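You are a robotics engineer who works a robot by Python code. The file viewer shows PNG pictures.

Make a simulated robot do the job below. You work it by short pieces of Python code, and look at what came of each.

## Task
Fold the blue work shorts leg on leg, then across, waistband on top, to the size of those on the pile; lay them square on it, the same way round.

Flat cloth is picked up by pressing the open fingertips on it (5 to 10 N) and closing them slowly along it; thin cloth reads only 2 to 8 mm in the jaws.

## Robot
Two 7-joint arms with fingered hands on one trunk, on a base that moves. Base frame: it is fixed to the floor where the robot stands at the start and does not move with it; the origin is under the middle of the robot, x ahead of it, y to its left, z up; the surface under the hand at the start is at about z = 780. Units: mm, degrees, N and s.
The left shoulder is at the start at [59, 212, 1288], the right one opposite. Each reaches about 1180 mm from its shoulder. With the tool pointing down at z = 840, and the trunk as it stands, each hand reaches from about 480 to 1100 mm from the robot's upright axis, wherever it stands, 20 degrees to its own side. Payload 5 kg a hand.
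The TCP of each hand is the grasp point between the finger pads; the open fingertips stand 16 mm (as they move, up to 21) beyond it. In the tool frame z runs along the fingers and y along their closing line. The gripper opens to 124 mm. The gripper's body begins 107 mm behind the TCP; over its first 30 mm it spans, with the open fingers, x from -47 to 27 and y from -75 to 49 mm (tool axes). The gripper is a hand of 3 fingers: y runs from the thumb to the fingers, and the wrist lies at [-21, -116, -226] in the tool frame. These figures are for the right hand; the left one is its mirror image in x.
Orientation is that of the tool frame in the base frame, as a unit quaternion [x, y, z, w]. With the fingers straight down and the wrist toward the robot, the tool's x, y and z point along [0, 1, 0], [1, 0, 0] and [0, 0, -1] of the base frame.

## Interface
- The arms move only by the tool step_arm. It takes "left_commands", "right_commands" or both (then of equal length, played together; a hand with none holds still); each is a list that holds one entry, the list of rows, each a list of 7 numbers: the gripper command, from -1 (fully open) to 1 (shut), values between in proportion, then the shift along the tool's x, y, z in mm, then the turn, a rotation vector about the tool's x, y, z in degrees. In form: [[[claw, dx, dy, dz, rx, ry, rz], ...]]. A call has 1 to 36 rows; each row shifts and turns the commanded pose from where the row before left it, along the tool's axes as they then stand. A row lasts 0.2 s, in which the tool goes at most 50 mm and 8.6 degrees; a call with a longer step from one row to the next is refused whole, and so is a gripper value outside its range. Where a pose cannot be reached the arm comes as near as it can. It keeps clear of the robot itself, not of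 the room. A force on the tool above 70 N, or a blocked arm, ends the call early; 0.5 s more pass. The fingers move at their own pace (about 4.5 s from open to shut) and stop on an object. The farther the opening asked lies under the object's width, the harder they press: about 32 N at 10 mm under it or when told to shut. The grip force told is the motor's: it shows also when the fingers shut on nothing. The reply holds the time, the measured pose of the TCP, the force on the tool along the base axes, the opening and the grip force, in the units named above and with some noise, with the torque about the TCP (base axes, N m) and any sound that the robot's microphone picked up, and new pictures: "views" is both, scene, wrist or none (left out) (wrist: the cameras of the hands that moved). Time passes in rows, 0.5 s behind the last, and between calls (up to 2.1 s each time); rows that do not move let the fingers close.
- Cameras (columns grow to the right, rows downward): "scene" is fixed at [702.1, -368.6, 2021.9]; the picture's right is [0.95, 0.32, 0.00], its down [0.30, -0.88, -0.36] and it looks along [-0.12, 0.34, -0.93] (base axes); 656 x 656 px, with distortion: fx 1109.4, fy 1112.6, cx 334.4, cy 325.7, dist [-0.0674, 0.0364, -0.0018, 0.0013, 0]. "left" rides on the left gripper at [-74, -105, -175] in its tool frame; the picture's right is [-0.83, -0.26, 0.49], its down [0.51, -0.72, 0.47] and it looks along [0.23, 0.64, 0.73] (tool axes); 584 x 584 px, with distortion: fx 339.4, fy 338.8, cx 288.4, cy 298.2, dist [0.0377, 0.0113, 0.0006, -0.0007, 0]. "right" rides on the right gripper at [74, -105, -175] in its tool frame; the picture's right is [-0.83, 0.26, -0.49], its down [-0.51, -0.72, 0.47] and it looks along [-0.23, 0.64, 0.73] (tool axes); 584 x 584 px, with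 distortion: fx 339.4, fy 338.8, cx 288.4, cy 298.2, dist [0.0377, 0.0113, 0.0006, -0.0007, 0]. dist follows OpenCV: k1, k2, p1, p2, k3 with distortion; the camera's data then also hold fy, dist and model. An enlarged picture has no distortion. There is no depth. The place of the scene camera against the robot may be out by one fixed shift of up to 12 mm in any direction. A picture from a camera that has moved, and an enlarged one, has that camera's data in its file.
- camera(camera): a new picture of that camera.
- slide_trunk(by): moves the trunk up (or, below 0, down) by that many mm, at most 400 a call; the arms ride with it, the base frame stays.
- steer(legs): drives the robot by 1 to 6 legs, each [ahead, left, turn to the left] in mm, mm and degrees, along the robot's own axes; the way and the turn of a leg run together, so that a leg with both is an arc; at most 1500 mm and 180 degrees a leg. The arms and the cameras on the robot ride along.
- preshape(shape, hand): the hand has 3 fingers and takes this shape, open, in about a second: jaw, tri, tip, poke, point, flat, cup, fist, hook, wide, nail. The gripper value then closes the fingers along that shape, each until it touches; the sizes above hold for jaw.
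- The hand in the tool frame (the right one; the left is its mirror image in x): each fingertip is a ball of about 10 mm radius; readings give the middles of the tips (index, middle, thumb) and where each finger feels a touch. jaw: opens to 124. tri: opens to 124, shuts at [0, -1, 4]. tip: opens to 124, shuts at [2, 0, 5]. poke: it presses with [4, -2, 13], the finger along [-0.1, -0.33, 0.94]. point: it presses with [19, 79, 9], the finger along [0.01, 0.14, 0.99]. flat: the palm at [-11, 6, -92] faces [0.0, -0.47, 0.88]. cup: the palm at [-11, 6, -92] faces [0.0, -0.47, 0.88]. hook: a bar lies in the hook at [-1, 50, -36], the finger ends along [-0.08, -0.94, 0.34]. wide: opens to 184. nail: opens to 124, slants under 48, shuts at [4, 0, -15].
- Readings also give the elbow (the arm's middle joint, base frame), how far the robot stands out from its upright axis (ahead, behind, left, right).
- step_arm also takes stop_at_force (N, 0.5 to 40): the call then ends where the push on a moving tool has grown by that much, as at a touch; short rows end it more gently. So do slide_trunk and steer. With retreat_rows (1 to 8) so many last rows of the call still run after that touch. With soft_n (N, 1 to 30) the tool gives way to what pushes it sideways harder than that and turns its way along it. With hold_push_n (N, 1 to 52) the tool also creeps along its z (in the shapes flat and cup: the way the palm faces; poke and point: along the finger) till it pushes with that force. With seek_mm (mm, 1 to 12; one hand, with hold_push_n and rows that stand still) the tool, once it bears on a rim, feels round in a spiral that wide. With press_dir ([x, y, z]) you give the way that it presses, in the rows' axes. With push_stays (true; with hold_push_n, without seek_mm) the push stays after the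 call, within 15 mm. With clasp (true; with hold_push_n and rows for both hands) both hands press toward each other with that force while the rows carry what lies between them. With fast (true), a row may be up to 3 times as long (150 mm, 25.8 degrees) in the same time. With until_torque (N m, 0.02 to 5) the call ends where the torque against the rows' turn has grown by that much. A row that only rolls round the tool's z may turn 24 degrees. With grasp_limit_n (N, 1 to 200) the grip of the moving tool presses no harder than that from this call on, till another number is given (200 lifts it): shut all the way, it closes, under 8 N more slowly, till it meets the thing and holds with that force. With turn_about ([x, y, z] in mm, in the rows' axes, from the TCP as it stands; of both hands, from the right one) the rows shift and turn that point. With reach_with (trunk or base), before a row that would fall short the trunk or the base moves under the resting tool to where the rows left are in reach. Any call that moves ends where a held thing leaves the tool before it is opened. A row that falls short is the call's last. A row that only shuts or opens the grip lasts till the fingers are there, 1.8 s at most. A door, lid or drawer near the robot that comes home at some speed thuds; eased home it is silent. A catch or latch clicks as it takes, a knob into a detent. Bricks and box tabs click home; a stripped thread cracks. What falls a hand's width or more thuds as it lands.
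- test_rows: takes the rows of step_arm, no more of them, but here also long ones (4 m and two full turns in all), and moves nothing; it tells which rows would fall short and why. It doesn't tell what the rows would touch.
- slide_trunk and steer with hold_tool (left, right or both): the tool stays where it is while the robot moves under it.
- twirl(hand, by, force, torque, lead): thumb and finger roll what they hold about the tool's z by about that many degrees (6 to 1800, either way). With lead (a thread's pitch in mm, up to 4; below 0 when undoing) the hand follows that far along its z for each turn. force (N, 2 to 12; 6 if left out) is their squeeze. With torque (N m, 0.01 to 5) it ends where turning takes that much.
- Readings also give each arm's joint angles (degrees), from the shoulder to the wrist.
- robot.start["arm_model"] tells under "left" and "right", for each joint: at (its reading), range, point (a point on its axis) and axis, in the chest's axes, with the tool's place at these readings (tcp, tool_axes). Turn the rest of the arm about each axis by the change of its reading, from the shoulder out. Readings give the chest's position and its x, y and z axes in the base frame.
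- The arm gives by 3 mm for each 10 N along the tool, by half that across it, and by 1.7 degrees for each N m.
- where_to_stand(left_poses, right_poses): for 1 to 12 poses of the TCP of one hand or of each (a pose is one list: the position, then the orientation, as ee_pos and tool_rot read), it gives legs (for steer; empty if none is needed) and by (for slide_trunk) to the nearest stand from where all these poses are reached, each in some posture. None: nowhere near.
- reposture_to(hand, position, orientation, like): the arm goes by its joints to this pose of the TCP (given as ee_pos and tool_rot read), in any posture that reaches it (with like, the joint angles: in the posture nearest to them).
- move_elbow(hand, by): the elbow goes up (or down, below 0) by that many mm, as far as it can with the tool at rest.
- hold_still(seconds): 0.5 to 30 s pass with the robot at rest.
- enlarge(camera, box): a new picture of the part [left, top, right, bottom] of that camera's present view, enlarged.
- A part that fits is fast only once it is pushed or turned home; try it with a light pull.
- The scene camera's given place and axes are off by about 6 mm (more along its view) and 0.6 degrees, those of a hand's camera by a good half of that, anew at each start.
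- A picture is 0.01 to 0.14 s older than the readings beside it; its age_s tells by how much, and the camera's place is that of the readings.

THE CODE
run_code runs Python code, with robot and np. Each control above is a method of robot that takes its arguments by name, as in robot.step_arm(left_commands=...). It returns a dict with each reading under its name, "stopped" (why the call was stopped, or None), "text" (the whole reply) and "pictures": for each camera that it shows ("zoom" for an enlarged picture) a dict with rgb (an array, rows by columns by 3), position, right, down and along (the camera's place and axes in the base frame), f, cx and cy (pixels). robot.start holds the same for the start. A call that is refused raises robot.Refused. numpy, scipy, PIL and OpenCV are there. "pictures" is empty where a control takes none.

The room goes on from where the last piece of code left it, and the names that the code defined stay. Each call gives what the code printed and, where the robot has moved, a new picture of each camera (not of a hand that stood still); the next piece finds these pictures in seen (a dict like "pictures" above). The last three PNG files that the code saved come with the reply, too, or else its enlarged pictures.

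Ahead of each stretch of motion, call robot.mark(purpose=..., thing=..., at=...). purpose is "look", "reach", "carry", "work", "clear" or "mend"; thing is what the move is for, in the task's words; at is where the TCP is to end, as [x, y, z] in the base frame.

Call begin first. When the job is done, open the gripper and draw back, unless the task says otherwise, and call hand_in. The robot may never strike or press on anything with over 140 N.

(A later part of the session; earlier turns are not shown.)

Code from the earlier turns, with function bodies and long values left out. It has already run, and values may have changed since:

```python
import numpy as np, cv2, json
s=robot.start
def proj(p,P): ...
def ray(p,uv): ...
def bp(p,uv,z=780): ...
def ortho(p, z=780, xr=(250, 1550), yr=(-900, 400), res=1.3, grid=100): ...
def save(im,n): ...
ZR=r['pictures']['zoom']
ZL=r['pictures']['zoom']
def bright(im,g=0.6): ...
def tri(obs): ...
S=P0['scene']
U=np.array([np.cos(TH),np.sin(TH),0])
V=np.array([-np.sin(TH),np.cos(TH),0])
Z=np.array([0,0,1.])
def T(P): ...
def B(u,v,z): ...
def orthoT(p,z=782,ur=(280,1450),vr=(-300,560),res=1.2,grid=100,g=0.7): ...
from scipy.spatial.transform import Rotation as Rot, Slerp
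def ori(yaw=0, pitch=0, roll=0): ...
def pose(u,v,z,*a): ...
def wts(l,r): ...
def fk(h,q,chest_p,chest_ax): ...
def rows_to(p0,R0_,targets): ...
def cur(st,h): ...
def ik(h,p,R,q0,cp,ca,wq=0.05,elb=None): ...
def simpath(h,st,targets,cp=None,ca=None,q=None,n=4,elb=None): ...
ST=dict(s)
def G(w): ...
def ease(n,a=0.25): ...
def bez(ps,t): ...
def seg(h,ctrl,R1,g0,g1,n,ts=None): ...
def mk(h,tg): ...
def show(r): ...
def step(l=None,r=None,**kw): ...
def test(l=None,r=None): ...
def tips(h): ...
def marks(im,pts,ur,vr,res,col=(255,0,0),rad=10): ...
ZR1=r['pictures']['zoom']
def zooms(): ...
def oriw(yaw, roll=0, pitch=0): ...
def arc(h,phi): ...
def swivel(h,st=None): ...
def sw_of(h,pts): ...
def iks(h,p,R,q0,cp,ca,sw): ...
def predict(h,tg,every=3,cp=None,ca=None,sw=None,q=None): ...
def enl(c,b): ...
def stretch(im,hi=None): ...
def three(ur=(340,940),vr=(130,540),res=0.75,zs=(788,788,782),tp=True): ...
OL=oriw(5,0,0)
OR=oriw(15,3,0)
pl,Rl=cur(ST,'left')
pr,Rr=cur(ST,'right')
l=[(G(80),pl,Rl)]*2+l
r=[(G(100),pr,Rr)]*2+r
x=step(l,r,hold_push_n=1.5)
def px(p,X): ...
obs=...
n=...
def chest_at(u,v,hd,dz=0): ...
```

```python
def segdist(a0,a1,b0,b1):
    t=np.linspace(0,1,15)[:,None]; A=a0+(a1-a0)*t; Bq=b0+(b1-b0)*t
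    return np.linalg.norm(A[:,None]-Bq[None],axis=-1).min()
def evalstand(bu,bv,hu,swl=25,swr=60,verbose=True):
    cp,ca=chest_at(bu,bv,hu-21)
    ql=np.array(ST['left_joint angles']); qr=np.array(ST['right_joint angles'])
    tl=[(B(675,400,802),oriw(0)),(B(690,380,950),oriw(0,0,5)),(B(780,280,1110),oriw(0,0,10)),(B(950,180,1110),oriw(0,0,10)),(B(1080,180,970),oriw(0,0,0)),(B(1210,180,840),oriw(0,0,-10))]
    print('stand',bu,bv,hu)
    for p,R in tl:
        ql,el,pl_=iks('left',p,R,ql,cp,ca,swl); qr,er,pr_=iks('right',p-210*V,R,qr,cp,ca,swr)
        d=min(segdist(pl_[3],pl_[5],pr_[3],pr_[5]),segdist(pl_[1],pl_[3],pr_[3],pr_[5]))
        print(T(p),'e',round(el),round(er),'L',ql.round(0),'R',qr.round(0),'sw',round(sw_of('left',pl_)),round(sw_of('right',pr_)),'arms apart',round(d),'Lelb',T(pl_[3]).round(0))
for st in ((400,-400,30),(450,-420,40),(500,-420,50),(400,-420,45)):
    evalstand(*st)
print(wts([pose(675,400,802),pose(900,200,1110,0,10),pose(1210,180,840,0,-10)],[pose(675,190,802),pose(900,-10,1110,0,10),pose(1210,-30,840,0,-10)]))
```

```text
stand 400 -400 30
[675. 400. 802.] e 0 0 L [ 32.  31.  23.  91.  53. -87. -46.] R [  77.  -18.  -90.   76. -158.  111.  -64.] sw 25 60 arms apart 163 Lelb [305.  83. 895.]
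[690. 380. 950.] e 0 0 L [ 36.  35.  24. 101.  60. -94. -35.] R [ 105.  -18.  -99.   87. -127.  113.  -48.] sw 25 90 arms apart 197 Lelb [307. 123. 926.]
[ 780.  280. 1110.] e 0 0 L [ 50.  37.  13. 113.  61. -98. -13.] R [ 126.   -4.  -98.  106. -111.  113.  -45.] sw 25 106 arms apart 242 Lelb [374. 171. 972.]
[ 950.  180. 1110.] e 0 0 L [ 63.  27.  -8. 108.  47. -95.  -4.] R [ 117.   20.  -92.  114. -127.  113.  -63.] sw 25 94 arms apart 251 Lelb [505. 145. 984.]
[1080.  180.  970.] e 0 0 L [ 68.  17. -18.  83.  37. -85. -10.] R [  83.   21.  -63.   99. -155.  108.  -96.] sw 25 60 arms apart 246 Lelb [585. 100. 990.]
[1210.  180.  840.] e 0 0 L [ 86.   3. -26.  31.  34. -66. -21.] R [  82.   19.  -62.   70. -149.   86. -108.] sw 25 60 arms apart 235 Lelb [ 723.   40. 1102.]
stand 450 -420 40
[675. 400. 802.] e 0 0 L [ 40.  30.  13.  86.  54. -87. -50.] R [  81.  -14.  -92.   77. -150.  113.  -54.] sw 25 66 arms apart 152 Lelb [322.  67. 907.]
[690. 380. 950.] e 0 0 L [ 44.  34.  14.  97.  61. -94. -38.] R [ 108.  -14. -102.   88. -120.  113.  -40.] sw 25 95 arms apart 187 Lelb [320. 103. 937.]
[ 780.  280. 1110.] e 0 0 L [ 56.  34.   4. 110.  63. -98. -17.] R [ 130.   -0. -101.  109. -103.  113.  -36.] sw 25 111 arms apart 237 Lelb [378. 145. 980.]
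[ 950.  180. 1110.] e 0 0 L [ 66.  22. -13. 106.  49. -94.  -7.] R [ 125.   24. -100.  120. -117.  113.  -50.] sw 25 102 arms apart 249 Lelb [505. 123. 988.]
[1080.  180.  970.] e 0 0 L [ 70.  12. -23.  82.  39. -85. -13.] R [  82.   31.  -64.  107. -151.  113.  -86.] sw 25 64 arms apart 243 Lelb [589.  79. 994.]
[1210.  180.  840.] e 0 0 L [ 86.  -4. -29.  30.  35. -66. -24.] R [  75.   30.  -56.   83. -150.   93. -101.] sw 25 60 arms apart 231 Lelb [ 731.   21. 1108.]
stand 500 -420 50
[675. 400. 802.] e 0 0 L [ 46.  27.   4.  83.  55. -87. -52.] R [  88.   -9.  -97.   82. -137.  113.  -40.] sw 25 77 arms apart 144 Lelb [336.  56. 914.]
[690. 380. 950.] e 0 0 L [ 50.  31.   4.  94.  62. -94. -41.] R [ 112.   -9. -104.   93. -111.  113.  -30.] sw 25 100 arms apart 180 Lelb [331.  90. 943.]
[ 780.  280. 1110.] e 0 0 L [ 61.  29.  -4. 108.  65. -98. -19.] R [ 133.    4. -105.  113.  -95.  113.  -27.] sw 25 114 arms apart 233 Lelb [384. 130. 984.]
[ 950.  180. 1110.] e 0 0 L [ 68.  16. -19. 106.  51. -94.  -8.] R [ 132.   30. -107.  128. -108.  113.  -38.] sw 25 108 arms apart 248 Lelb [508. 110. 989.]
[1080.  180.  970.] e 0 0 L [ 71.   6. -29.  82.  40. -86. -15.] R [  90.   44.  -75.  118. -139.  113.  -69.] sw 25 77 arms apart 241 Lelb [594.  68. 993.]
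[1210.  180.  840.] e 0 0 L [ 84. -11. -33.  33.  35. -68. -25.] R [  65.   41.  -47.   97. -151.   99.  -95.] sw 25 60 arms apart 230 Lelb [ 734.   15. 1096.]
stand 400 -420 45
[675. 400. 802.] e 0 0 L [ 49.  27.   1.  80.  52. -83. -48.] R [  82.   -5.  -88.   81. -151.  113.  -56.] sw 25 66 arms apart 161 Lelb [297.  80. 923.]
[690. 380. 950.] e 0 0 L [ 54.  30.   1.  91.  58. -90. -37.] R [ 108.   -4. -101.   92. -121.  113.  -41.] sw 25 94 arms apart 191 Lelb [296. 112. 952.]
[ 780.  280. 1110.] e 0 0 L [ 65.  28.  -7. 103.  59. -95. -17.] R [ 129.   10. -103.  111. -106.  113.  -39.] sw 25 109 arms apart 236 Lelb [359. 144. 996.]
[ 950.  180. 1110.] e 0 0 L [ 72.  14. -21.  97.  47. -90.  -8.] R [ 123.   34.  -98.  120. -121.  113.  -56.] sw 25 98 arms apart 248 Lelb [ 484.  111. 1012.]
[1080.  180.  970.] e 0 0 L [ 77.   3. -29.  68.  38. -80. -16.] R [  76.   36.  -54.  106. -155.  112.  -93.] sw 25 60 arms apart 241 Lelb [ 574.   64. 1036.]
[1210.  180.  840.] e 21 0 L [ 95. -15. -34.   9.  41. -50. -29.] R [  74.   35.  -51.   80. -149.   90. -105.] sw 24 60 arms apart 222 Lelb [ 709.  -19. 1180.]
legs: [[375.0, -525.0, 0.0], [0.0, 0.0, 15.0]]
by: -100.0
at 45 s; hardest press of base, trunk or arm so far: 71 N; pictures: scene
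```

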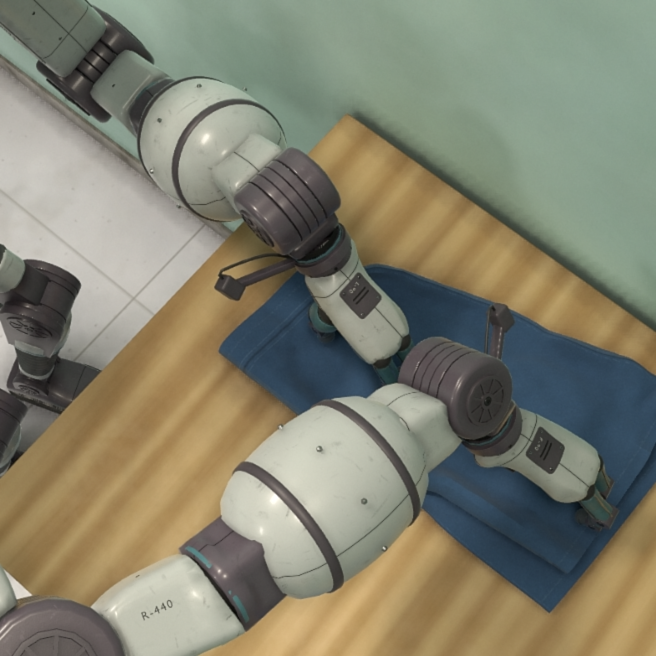

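```python
def evalstand(bu,bv,hu,v0=400,u0=675,swl=25,swr=65,dz=0):
    cp,ca=chest_at(bu,bv,hu-21,dz)
    ql=np.array(ST['left_joint angles']); qr=np.array(ST['right_joint angles'])
    tl=[(B(u0,v0,802),oriw(0)),(B(u0+15,v0-10,950),oriw(0,0,8)),(B(u0+120,(v0+180)/2,1110),oriw(0,0,18)),(B(950,180,1110),oriw(0,0,15)),(B(1080,180,970),oriw(0,0,8)),(B(1210,180,840),oriw(0,0,0))]
    print('stand',bu,bv,hu,'v0',v0)
    for p,R in tl:
        ql,el,pl_=iks('left',p,R,ql,cp,ca,swl); qr,er,pr_=iks('right',p-210*V,R,qr,cp,ca,swr)
        d=min(segdist(pl_[3],pl_[5],pr_[3],pr_[5]),segdist(pl_[1],pl_[3],pr_[3],pr_[5]))
        print(T(p),'e',round(el),round(er),'L',ql.round(0),'R',qr.round(0),'sw',round(sw_of('left',pl_)),round(sw_of('right',pr_)),'apart',round(d),'Lelb',T(pl_[3]).round(0))
evalstand(320,-370,15,400); evalstand(320,-370,15,240,700); evalstand(370,-380,20,240,700)
```

```text
stand 320 -370 15 v0 400
[675. 400. 802.] e 0 9 L [ 23.  30.  38.  95.  51. -86. -42.] R [  75.  -21.  -92.   77. -162.  103.  -73.] sw 25 58 apart 198 Lelb [284. 105. 885.]
[690. 390. 950.] e 0 12 L [ 25.  36.  41. 105.  60. -91. -33.] R [  90.  -21.  -90.   88. -154.  113.  -70.] sw 25 70 apart 231 Lelb [284. 147. 915.]
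[ 795.  290. 1110.] e 0 0 L [ 37.  40.  29. 116.  60. -89. -12.] R [ 120.  -11.  -95.  100. -130.  113.  -61.] sw 25 100 apart 243 Lelb [353. 190. 953.]
[ 950.  180. 1110.] e 0 0 L [ 54.  33.   5. 111.  44. -90.  -1.] R [ 103.    8.  -79.  105. -151.  113.  -87.] sw 25 76 apart 252 Lelb [485. 166. 969.]
[1080.  180.  970.] e 0 0 L [ 60.  26.  -7.  87.  36. -78.  -8.] R [  89.    9.  -73.   86. -159.   95. -100.] sw 25 65 apart 249 Lelb [551. 122. 969.]
[1210.  180.  840.] e 0 0 L [ 77.  17. -18.  45.  35. -61. -17.] R [  89.    1.  -72.   50. -153.   70. -112.] sw 25 65 apart 242 Lelb [ 670.   73. 1049.]
stand 320 -370 15 v0 240
[700. 240. 802.] e 0 0 L [ 16.  22.  30. 115.  44. -86. -29.] R [  78.   -5.  -96.  100. -157.  111.  -66.] sw 25 65 apart 215 Lelb [252.  29. 850.]
[715. 230. 950.] e 0 0 L [ 20.  28.  34. 125.  52. -92. -19.] R [ 106.   -9. -102.  109. -133.  113.  -50.] sw 25 92 apart 234 Lelb [273.  84. 874.]
[ 820.  210. 1110.] e 0 0 L [ 39.  37.  23. 124.  54. -91.  -4.] R [ 121.   -2.  -97.  111. -129.  113.  -59.] sw 25 101 apart 250 Lelb [377. 171. 938.]
[ 950.  180. 1110.] e 0 0 L [ 54.  33.   5. 111.  44. -90.  -1.] R [ 103.    8.  -79.  105. -151.  113.  -87.] sw 25 76 apart 252 Lelb [485. 166. 969.]
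[1080.  180.  970.] e 0 0 L [ 60.  26.  -7.  87.  36. -78.  -8.] R [  89.    9.  -73.   86. -159.   95. -100.] sw 25 65 apart 249 Lelb [551. 122. 969.]
[1210.  180.  840.] e 0 0 L [ 77.  17. -18.  45.  35. -61. -17.] R [  89.    1.  -72.   50. -153.   70. -112.] sw 25 65 apart 242 Lelb [ 670.   73. 1049.]
stand 370 -380 20 v0 240
[700. 240. 802.] e 0 0 L [ 16.  21.  29. 116.  46. -87. -32.] R [  83.   -6. -101.  103. -150.  113.  -55.] sw 25 71 apart 208 Lelb [268.   8. 848.]
[715. 230. 950.] e 0 0 L [ 20.  27.  33. 126.  55. -93. -21.] R [ 110.  -11. -105.  111. -125.  113.  -39.] sw 25 97 apart 230 Lelb [285.  66. 872.]
[ 820.  210. 1110.] e 0 0 L [ 39.  36.  21. 125.  57. -92.  -5.] R [ 128.   -2. -100.  115. -120.  113.  -48.] sw 25 109 apart 250 Lelb [384. 160. 935.]
[ 950.  180. 1110.] e 0 0 L [ 54.  32.   3. 114.  47. -91.  -2.] R [ 113.   11.  -89.  111. -137.  113.  -71.] sw 25 90 apart 252 Lelb [493. 160. 963.]
[1080.  180.  970.] e 0 0 L [ 59.  24.  -9.  91.  37. -79.  -8.] R [  88.   14.  -72.   94. -160.  101.  -96.] sw 25 65 apart 249 Lelb [558. 117. 958.]
[1210.  180.  840.] e 0 0 L [ 73.  15. -19.  53.  34. -64. -16.] R [  86.   10.  -72.   65. -155.   78. -106.] sw 25 65 apart 242 Lelb [ 672.   75. 1021.]
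at 45 s; hardest press of base, trunk or arm so far: 71 N; pictures: none, as the robot has not moved
```

```python
n=12
OR=oriw(55,0,0)
l=seg('left',[B(535,260,860),B(510,290,890),B(500,300,900)],oriw(0,0,0),G(80),G(60),n)
r=seg('right',[B(780,286,870),B(790,230,880),B(790,210,850)],OR,G(100),G(50),n)
print(predict('left',l,6,sw=22))
x=test(l,r)
if 'every row is in reach' in x['text']:
    robot.mark(purpose='mend',thing='blue work shorts (top leg, inner seam)',at=r[-1][1].tolist())
    x=step(l,r); print(swivel('left'))
    P10=three(vr=(100,510))
    a=enl('left',[170,60,400,290]); b=enl('right',[130,230,430,530])
    save(np.hstack([stretch(a['rgb']),stretch(b['rgb'])]),'z.png')
```

```text
left [534.9 260.2 807.7] e 0.0 sw 22 elb [ 33.2 369.4 837.6] wr [ 419.6  277.4 1033.8] q4,6 [121.6 -85.2] maxv 461
left [516.6 281.7 878. ] e 0.0 sw 22 elb [ 50.9 383.  844.9] wr [ 401.   301.3 1103.8] q4,6 [128.1 -94.1] maxv 475
left [500. 300. 900.] e 0.0 sw 22 elb [ 46.7 390.  846.9] wr [ 384.2  321.4 1125.5] q4,6 [130.9 -96.9] maxv 482
482.0422002343123
left_commands 12 max step 15.1 0.2
right_commands 12 max step 17.5 4.6
every row is in reach
t 48.3 stopped None
left uvz [500.5 300.6 899.6] F [ 0.2 -0.  -0.4] open 59.6 grip 0.0 elbow [ 45.4 387.  845. ] q [ 33.5  17.7 -17.2 130.9  20.  -96.4   9.8]
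   tips [[539.0, 292.0, 895.0], [540.0, 315.0, 895.0], [460.0, 302.0, 895.0]]
right uvz [790.8 210.2 849.8] F [-0.2 -0.2 -0.2] open 50.4 grip 0.1 elbow [ 581.1 -297.5 1177. ] q [  96.1   38.8  -91.9   89.2 -118.7   43.2 -153.8]
   tips [[805.0, 244.0, 845.0], [824.0, 228.0, 845.0], [770.0, 181.0, 845.0]]
chest [39.9, -1.4, 1297.1] [1.4, 0.7, -0.1]
left joints allow a turn about the tool's z of: [230.0, -100.0]
right joints allow a turn about the tool's z of: [340.0, -10.0]
hardest press of base, trunk or arm so far: 71 N
stops so far: 1
21.555242860031733
at 48 s; hardest press of base, trunk or arm so far: 71 N; pictures: scene, right, left, a.png, z.png
```

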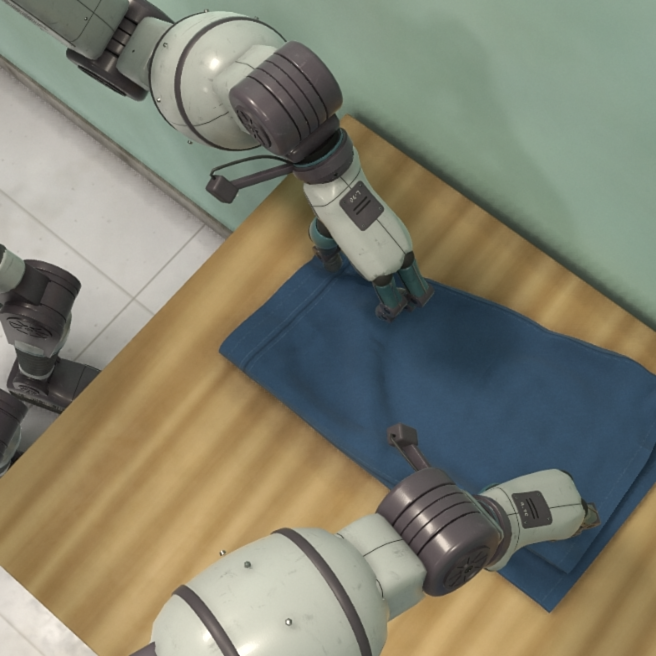

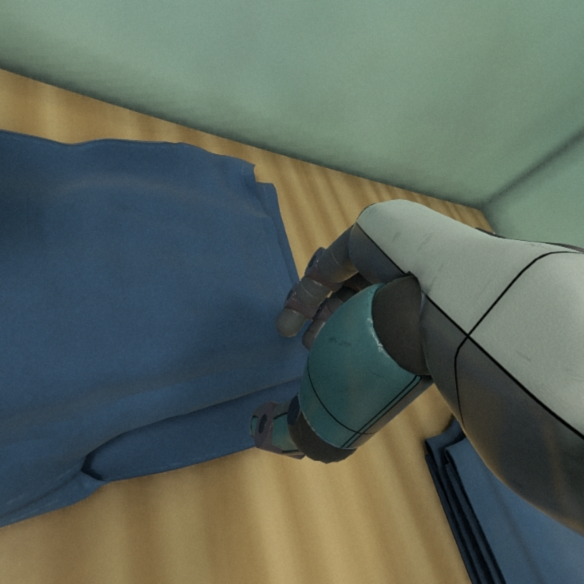

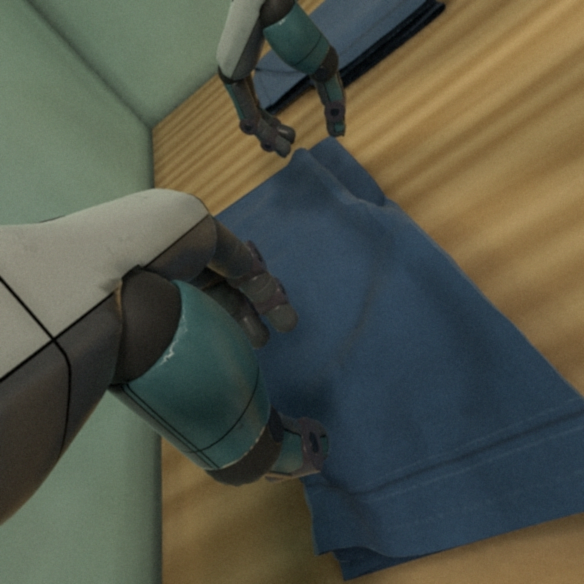

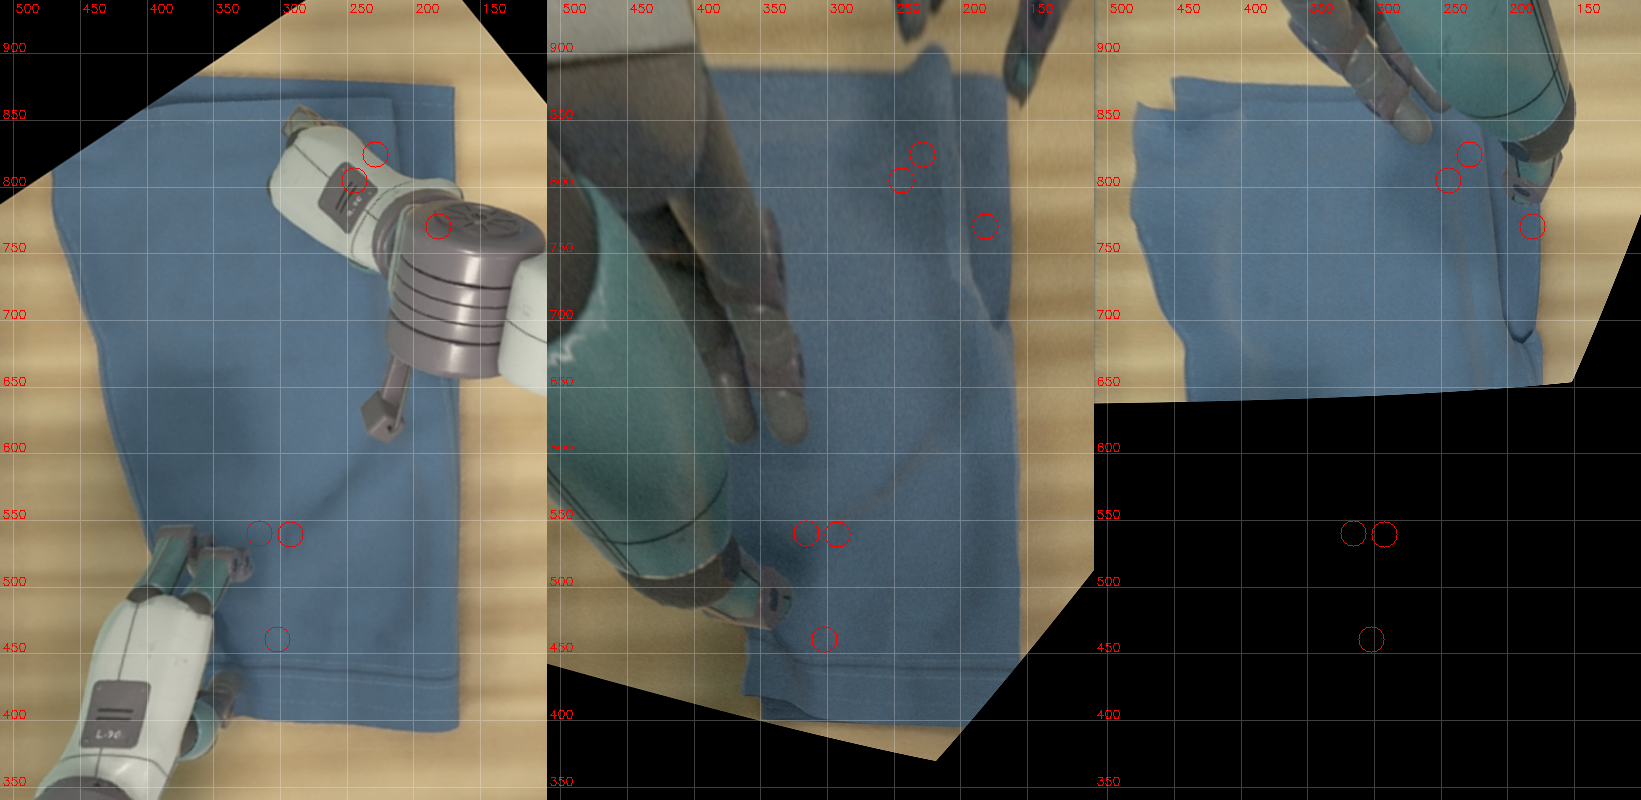

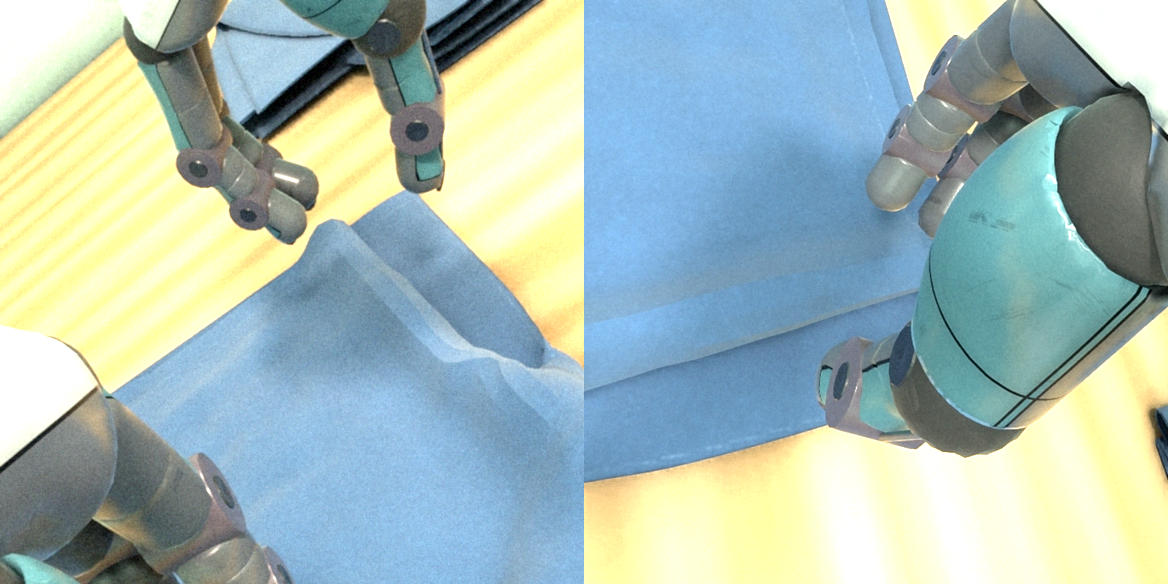

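```python
pr,Rr=cur(ST,'right')
p1=B(796,215,797.5)
r=seg('right',[p1],Rr,G(50),G(50),6)
for w,d in zip([45,40,35,30,25,20,15,0,0,0,0,0],[1,2,4,6,8,10,12,13,14,14,14,14]):
    r.append((G(w),p1+Rr.apply([0,-d,0]),Rr))
robot.mark(purpose='mend',thing='blue work shorts (pinch the top leg at its inner seam)',at=r[-1][1].tolist())
x=step(None,r)
a=enl('left',[220,90,420,290]); b=enl('right',[130,230,430,530])
save(np.hstack([stretch(a['rgb']),stretch(b['rgb'])]),'z.png')
```

```text
t 52.9 stopped None
left uvz [500.1 300.9 899.5] F [ 0.2 -0.  -0.1] open 59.6 grip 0.0 elbow [ 45.4 387.  845. ] q [ 33.5  17.7 -17.3 131.   19.8 -96.7   9.9]
   tips [[539.0, 293.0, 895.0], [540.0, 316.0, 895.0], [460.0, 302.0, 895.0]]
right uvz [787.3 203.2 797.5] F [-0.1 -0.1  0.3] open 4.6 grip 31.8 elbow [ 575.  -295.5 1151. ] q [  92.4   38.1  -92.6   86.9 -121.7   39.8 -153.5]
   tips [[791.0, 215.0, 793.0], [803.0, 200.0, 795.0], [791.0, 201.0, 799.0]]
chest [39.9, -1.5, 1297.1] [1.4, 0.7, -0.1]
left_mean force: [0.15, -0.08, -0.1]
right_mean force: [0.27, 0.44, 0.39]
right joints allow a turn about the tool's z of: [350.0, -10.0]
hardest press of base, trunk or arm so far: 71 N
stops so far: 1
at 53 s; hardest press of base, trunk or arm so far: 71 N; pictures: scene, right, z.png
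```

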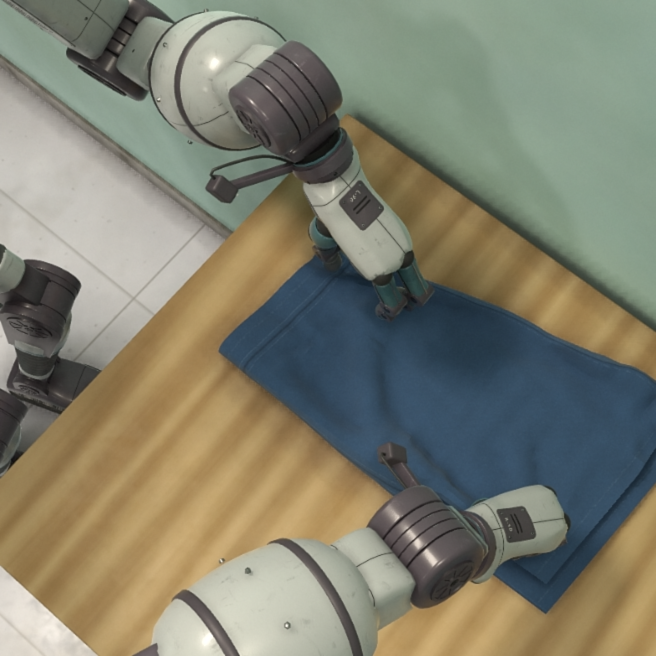

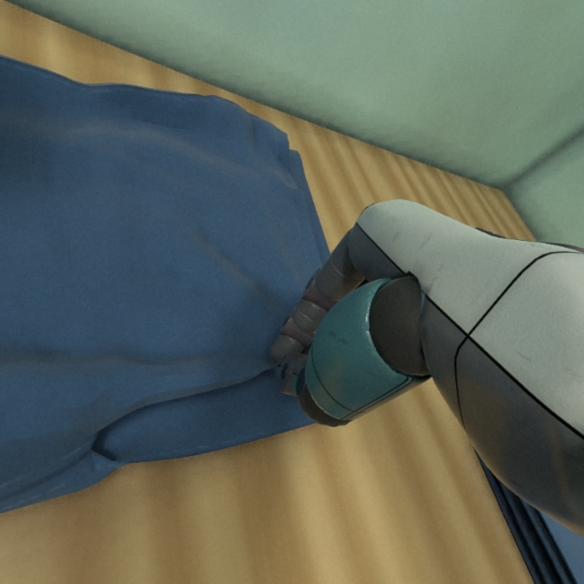

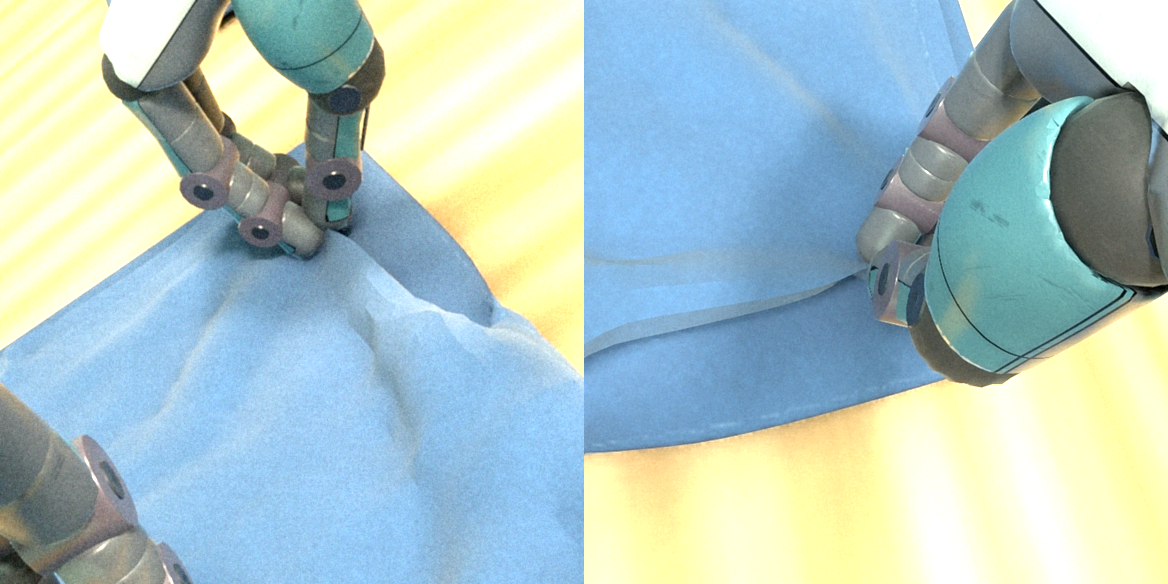

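```python
pr,Rr=cur(ST,'right')
r=seg('right',[pr+12*Z,pr+10*Z+16*U-24*V],oriw(52,12,0),1,1,7)
robot.mark(purpose='mend',thing='blue work shorts (draw the top leg onto the lower leg)',at=r[-1][1].tolist())
x=step(None,r)
P11=three(vr=(100,510))
```

```text
t 54.9 stopped None
left uvz [500.  301.  899.6] F [0.4 0.1 0. ] open 59.6 grip 0.0 elbow [ 45.4 387.  845. ] q [ 33.5  17.7 -17.3 131.   19.8 -96.7   9.9]
   tips [[539.0, 293.0, 895.0], [539.0, 316.0, 895.0], [460.0, 302.0, 895.0]]
right uvz [803.4 179.4 807.2] F [-1.   0.1 -0.5] open 4.4 grip 31.9 elbow [ 555.  -343.8 1141. ] q [  88.7   43.9  -89.4   88.  -119.    27.8 -154. ]
   tips [[808.0, 192.0, 805.0], [820.0, 175.0, 804.0], [807.0, 177.0, 808.0]]
chest [39.9, -1.4, 1297.1] [1.3, 0.7, -0.1]
right joints allow a turn about the tool's z of: [360.0, 0.0]
hardest press of base, trunk or arm so far: 71 N
stops so far: 1
at 55 s; hardest press of base, trunk or arm so far: 71 N; pictures: scene, right, a.png
```

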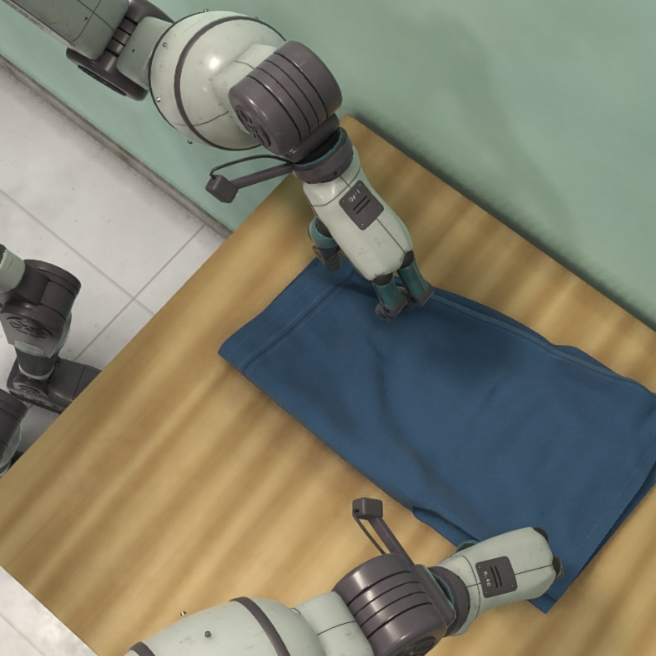

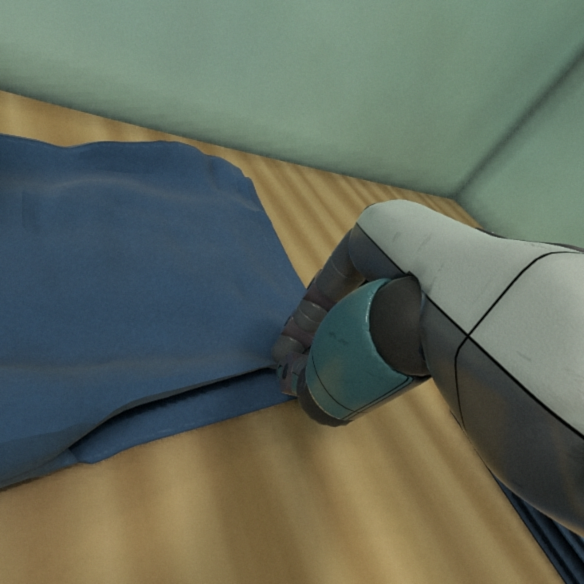

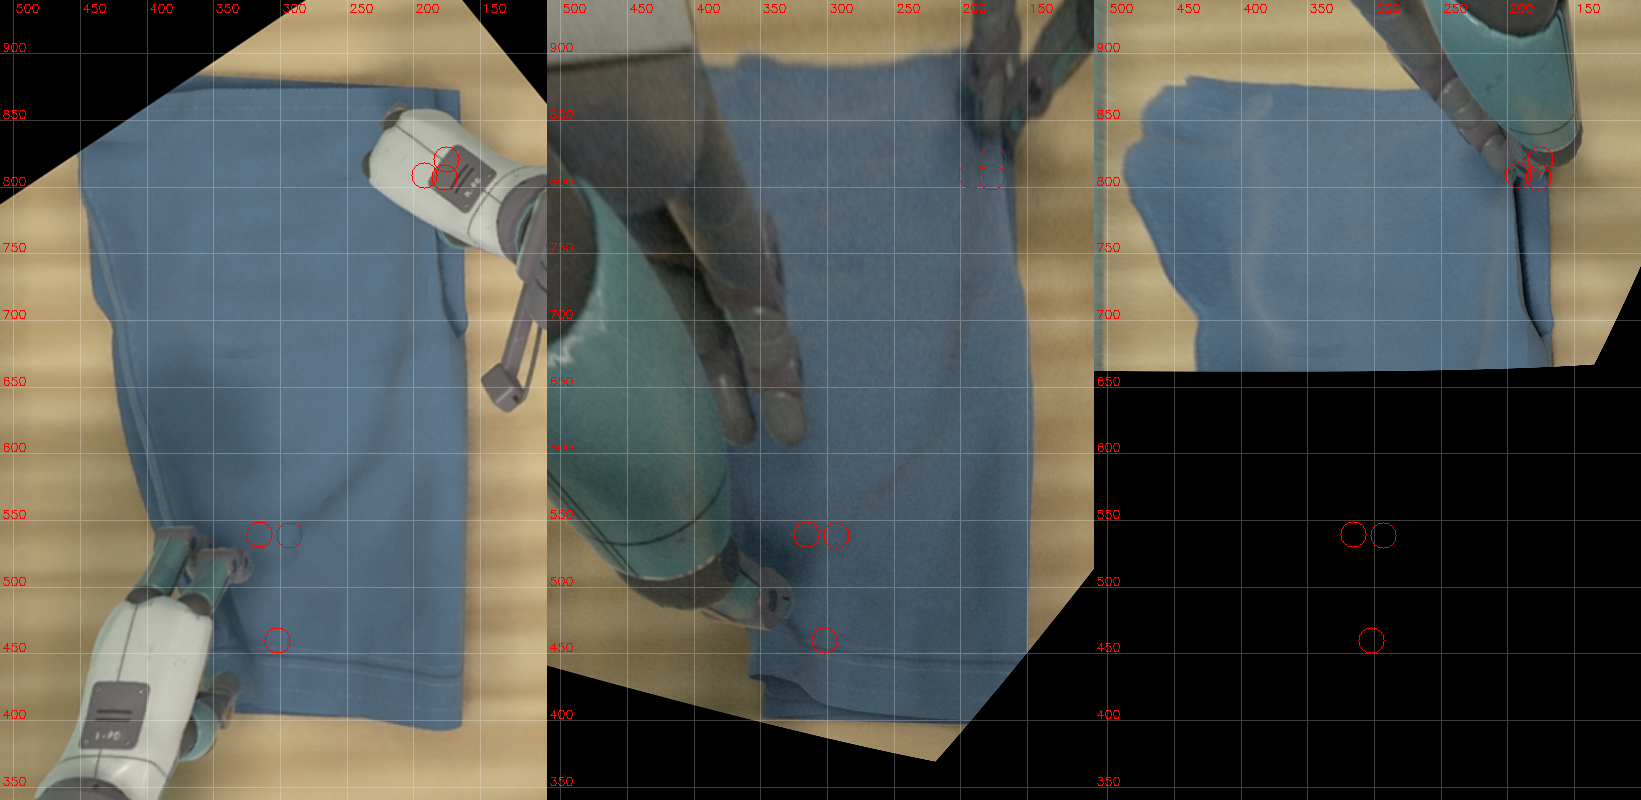

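```python
pr,Rr=cur(ST,'right')
p1=pr-5*V-3*Z-2*U
r=[(1,pr-3*V-1*Z,Rr),(1,p1,Rr)]
for w,d in zip([18,26,34,40,40],[1,3,5,7,8]): r.append((G(w),p1+Rr.apply([0,-d,0]),Rr))
p2=r[-1][1]; n=9; R2=oriw(20,0,0); sl=Slerp([0,1],Rot.concatenate([Rr,R2]))
for t in ease(n): r.append((G(50),bez([p2,p2+70*Z,B(790,170,920)],t),sl(min(1,t**1.5))))
robot.mark(purpose='clear',thing='blue work shorts',at=r[-1][1].tolist())
x=test(None,r)
x=step(None,r)
P12=three(vr=(100,510))
```

```text
right_commands 16 max step 17.6 6.1
every row is in reach
t 59.4 stopped None
left uvz [500.  300.6 899.5] F [0.  0.2 0.3] open 59.6 grip 0.1 elbow [ 46.2 387.3 845. ] q [ 33.6  17.7 -17.3 131.1  19.8 -96.8   9.9]
   tips [[539.0, 293.0, 895.0], [539.0, 315.0, 895.0], [460.0, 302.0, 895.0]]
right uvz [790.2 169.8 920. ] F [ 0.3 -0.2 -0.4] open 48.6 grip 0.0 elbow [ 574.9 -317.3 1174. ] q [  94.5   41.2  -83.1  100.5 -137.7   70.2 -113.1]
   tips [[820.0, 189.0, 916.0], [828.0, 166.0, 915.0], [756.0, 158.0, 918.0]]
chest [40.3, -1.7, 1296.0] [1.3, 0.7, -0.1]
right joints allow a turn about the tool's z of: [300.0, -40.0]
hardest press of base, trunk or arm so far: 71 N
stops so far: 1
at 59 s; hardest press of base, trunk or arm so far: 71 N; pictures: scene, right, a.png
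```

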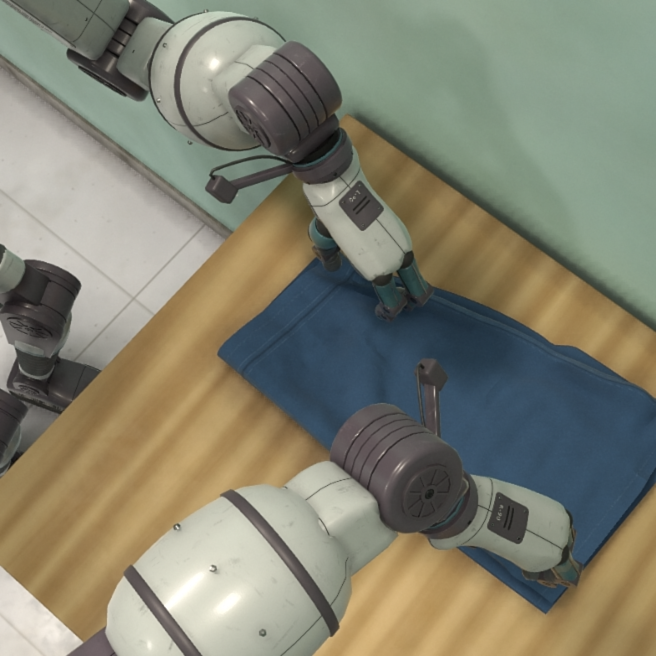

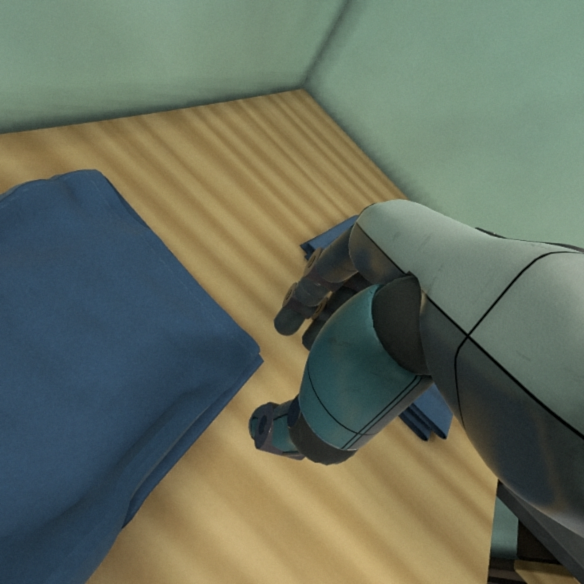

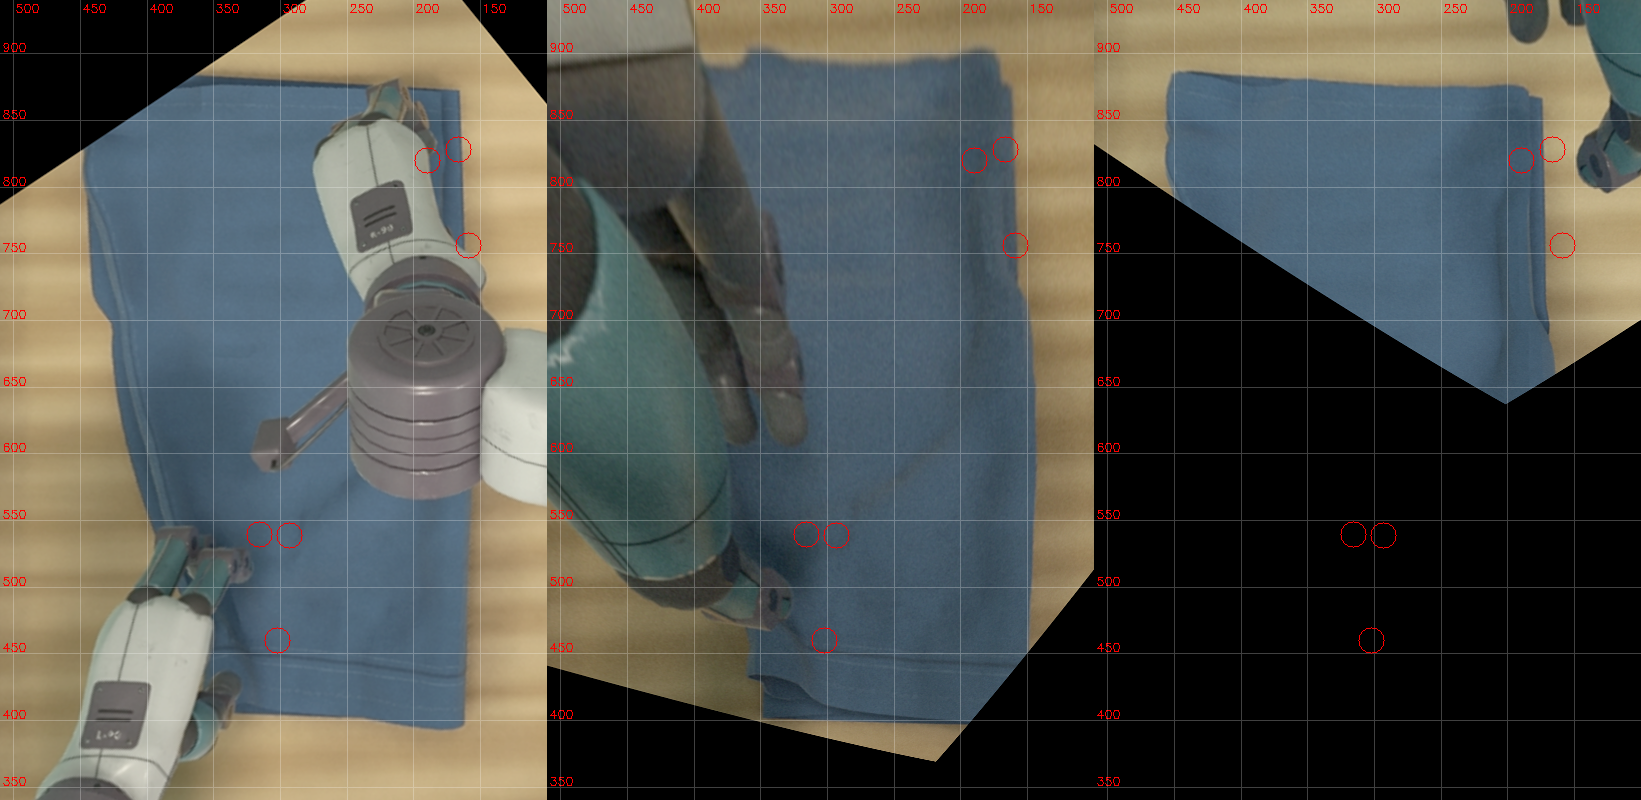

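```python
def leg_to(u,v,hu,frm=None):
    x0,y0,h0=ST['robot x, y, heading'] if frm is None else frm
    P=B(u,v,0); d=Rot.from_rotvec(-np.radians(h0)*Z).apply(P-np.array([x0,y0,0]))
    return [float(d[0]),float(d[1]),float(hu-21-h0)],(P[0],P[1],hu-21)
lg,_=leg_to(60,-200,9); print(lg)
robot.mark(purpose='reach',thing='blue work shorts (stand for the cross fold)',at=list(ST['right_ee_pos']))
x=robot.steer(legs=[lg],hold_tool='both'); ST.update(x); show(x); print(swivel('left'),swivel('right'), T(np.r_[x['robot x, y, heading'][:2],0]))
```

```text
[-16.594107694794413, -208.94744268409835, -11.9]
t 64.1 stopped None
left uvz [501.6 299.8 898.9] F [0.  0.2 0.1] open 59.6 grip 0.1 elbow [  8.4 279.5 893.9] q [ 15.7  33.2  21.4 126.9  44.  -87.6  -2.4]
   tips [[540.0, 292.0, 894.0], [541.0, 314.0, 894.0], [461.0, 301.0, 894.0]]
right uvz [791.  168.6 920.3] F [ 0.1 -0.4  0.1] open 48.6 grip 0.0 elbow [ 583.6 -320.2 1166. ] q [  97.4    2.4  -86.4   74.4 -138.6   71.8 -113.3]
   tips [[821.0, 188.0, 916.0], [829.0, 165.0, 916.0], [757.0, 157.0, 918.0]]
chest [0.5, -214.5, 1296.6] [-37.5, -204.2, -12.4]
hardest press of base, trunk or arm so far: 71 N
stops so far: 1
35.835190929876944 78.76186124365019 [  38.2 -204.1    0. ]
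at 64 s; hardest press of base, trunk or arm so far: 71 N; pictures: scene
```

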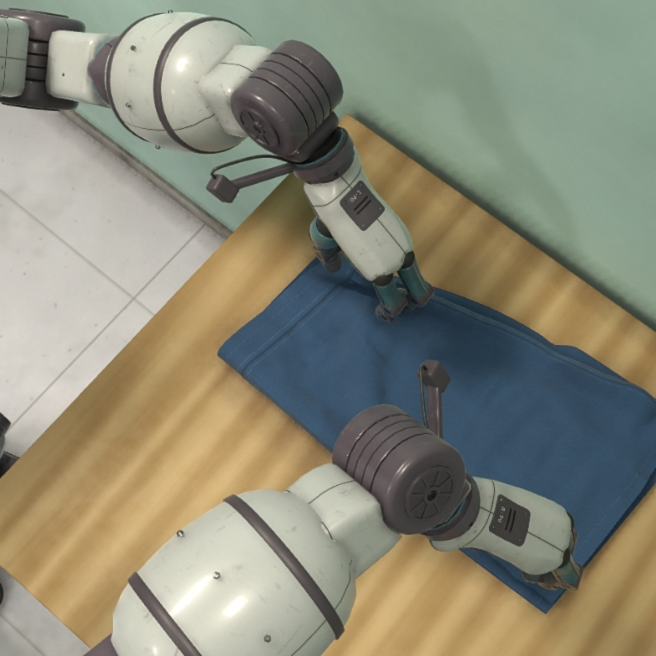

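```python
W1=56
OL=oriw(0,0,0); OR=oriw(6,0,0)
gl=B(671,394,830); gr=B(662,197,826)
n=10
l=seg('left',[B(600,360,900),B(671,394,880),gl],OL,G(60),G(W1),n)
r=seg('right',[B(720,180,915),B(662,197,880),gr],OR,G(50),G(W1),n)
lift_l=[(1,B(671,394,802),OL),(1,B(668,390,900),oriw(0,0,6)),(1,B(662,385,1000),oriw(0,0,12)),(1,B(655,380,1110),oriw(0,0,18))]
lift_r=[(1,B(662,197,795),OR),(1,B(661,193,895),oriw(6,0,6)),(1,B(658,188,995),oriw(6,0,12)),(1,B(655,183,1105),oriw(6,0,18))]
for sw in (36,48): predict('left',[l[-1]]+lift_l,1,sw=sw)
predict('right',[r[-1]]+lift_r,1)
x=test(l+lift_l,r+lift_r); print(x['text'])
if 'every row is in reach' in x['text']:
    robot.mark(purpose='reach',thing='blue work shorts (both ends of the cross-fold line)',at=gr.tolist())
    x=step(l,r); print(swivel('left'))
    P13=three(ur=(500,900),vr=(100,510),res=0.7)
```

```text
left [671. 394. 830.] e 0.0 sw 36 elb [143.5 315.4 926.1] wr [ 555.2  415.3 1055.5] q4,6 [ 94.5 -74.4] maxv 485
left [671. 394. 802.] e 0.0 sw 36 elb [139.4 307.8 919. ] wr [ 555.2  415.3 1027.5] q4,6 [ 92.7 -71.7] maxv 485
left [668. 390. 900.] e 0.0 sw 36 elb [132.  328.2 934.8] wr [ 529.3  411.3 1112.2] q4,6 [101.5 -74.6] maxv 481
left [ 662.  385. 1000.] e 0.0 sw 36 elb [132.7 351.9 957.7] wr [ 501.9  406.3 1196.5] q4,6 [108.4 -77. ] maxv 476
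left [ 655.  380. 1110.] e 0.0 sw 36 elb [144.2 382.3 994.9] wr [ 475.2  401.4 1288.7] q4,6 [113.3 -79.3] maxv 474
left [671. 394. 830.] e 0.0 sw 48 elb [124.3 362.5 967.2] wr [ 555.2  415.3 1055.5] q4,6 [ 94.5 -67.8] maxv 485
left [671. 394. 802.] e 0.0 sw 48 elb [121.7 355.1 958.8] wr [ 555.2  415.3 1027.5] q4,6 [ 92.7 -65.4] maxv 485
left [668. 390. 900.] e 0.0 sw 48 elb [108.1 375.8 979.5] wr [ 529.3  411.3 1112.2] q4,6 [101.5 -67.5] maxv 481
left [ 662.  385. 1000.] e 0.0 sw 48 elb [ 101.9  397.6 1006.2] wr [ 501.9  406.4 1196.5] q4,6 [108.4 -69.1] maxv 490
left [ 655.  380. 1110.] e 0.0 sw 48 elb [ 105.4  423.3 1045.7] wr [ 475.2  401.4 1288.7] q4,6 [113.3 -70.7] maxv 515
right [662. 197. 826.] e 0.0 sw 79 elb [ 554.4 -275.1 1113.1] wr [ 549.1  163.6 1051.4] q4,6 [80.8 84.4] maxv 280
right [662. 197. 795.] e 0.0 sw 79 elb [ 547.4 -272.4 1098.9] wr [ 549.1  163.6 1020.4] q4,6 [78.5 82.1] maxv 280
right [661. 193. 895.] e 0.0 sw 79 elb [ 565.7 -282.9 1136.9] wr [ 525.3  157.2 1107.1] q4,6 [87.8 90.7] maxv 274
right [658. 188. 995.] e 0.0 sw 79 elb [ 578.3 -286.  1176.2] wr [ 501.   150.  1191.4] q4,6 [94.6 98.5] maxv 267
right [ 655.  183. 1105.] e 0.0 sw 79 elb [ 586.4 -282.3 1222.5] wr [ 478.4  142.9 1283.6] q4,6 [ 99.2 105.4] maxv 261
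left_commands 14 max step 110.3 6.0
right_commands 14 max step 110.2 6.0
every row is in reach
every row is in reach
left fingertips at the last pose, as now bent (base frame): [[781.0, 99.0, 1117.0], [790.0, 120.0, 1118.0], [713.0, 133.0, 1094.0]]
right fingertips at the last pose, as now bent (base frame): [[713.0, -64.0, 1111.0], [706.0, -88.0, 1111.0], [645.0, -55.0, 1091.0]]
t 66.6 stopped None
left uvz [670.9 394.1 830.1] F [0.1 0.  0.3] open 56.5 grip 0.0 elbow [149.1 303.7 917.9] q [ 36.4  34.5   7.7  94.4  41.7 -75.7 -12.4]
   tips [[709.0, 386.0, 825.0], [709.0, 408.0, 825.0], [632.0, 394.0, 826.0]]
right uvz [661.9 196.6 826.2] F [ 0.2 -0.2  0.1] open 54.3 grip 0.1 elbow [ 550.  -277.4 1102.1] q [  89.4   -3.3  -92.7   80.9 -149.8   85.2  -88.2]
   tips [[698.0, 209.0, 821.0], [701.0, 184.0, 821.0], [624.0, 192.0, 823.0]]
chest [0.4, -214.2, 1297.1] [-37.5, -204.2, -12.3]
left joints allow a turn about the tool's z of: [170.0, -40.0]
right joints allow a turn about the tool's z of: [70.0, -70.0]
hardest press of base, trunk or arm so far: 71 N
stops so far: 1
33.07610344972132
at 67 s; hardest press of base, trunk or arm so far: 71 N; pictures: scene, right, left, a.png
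```

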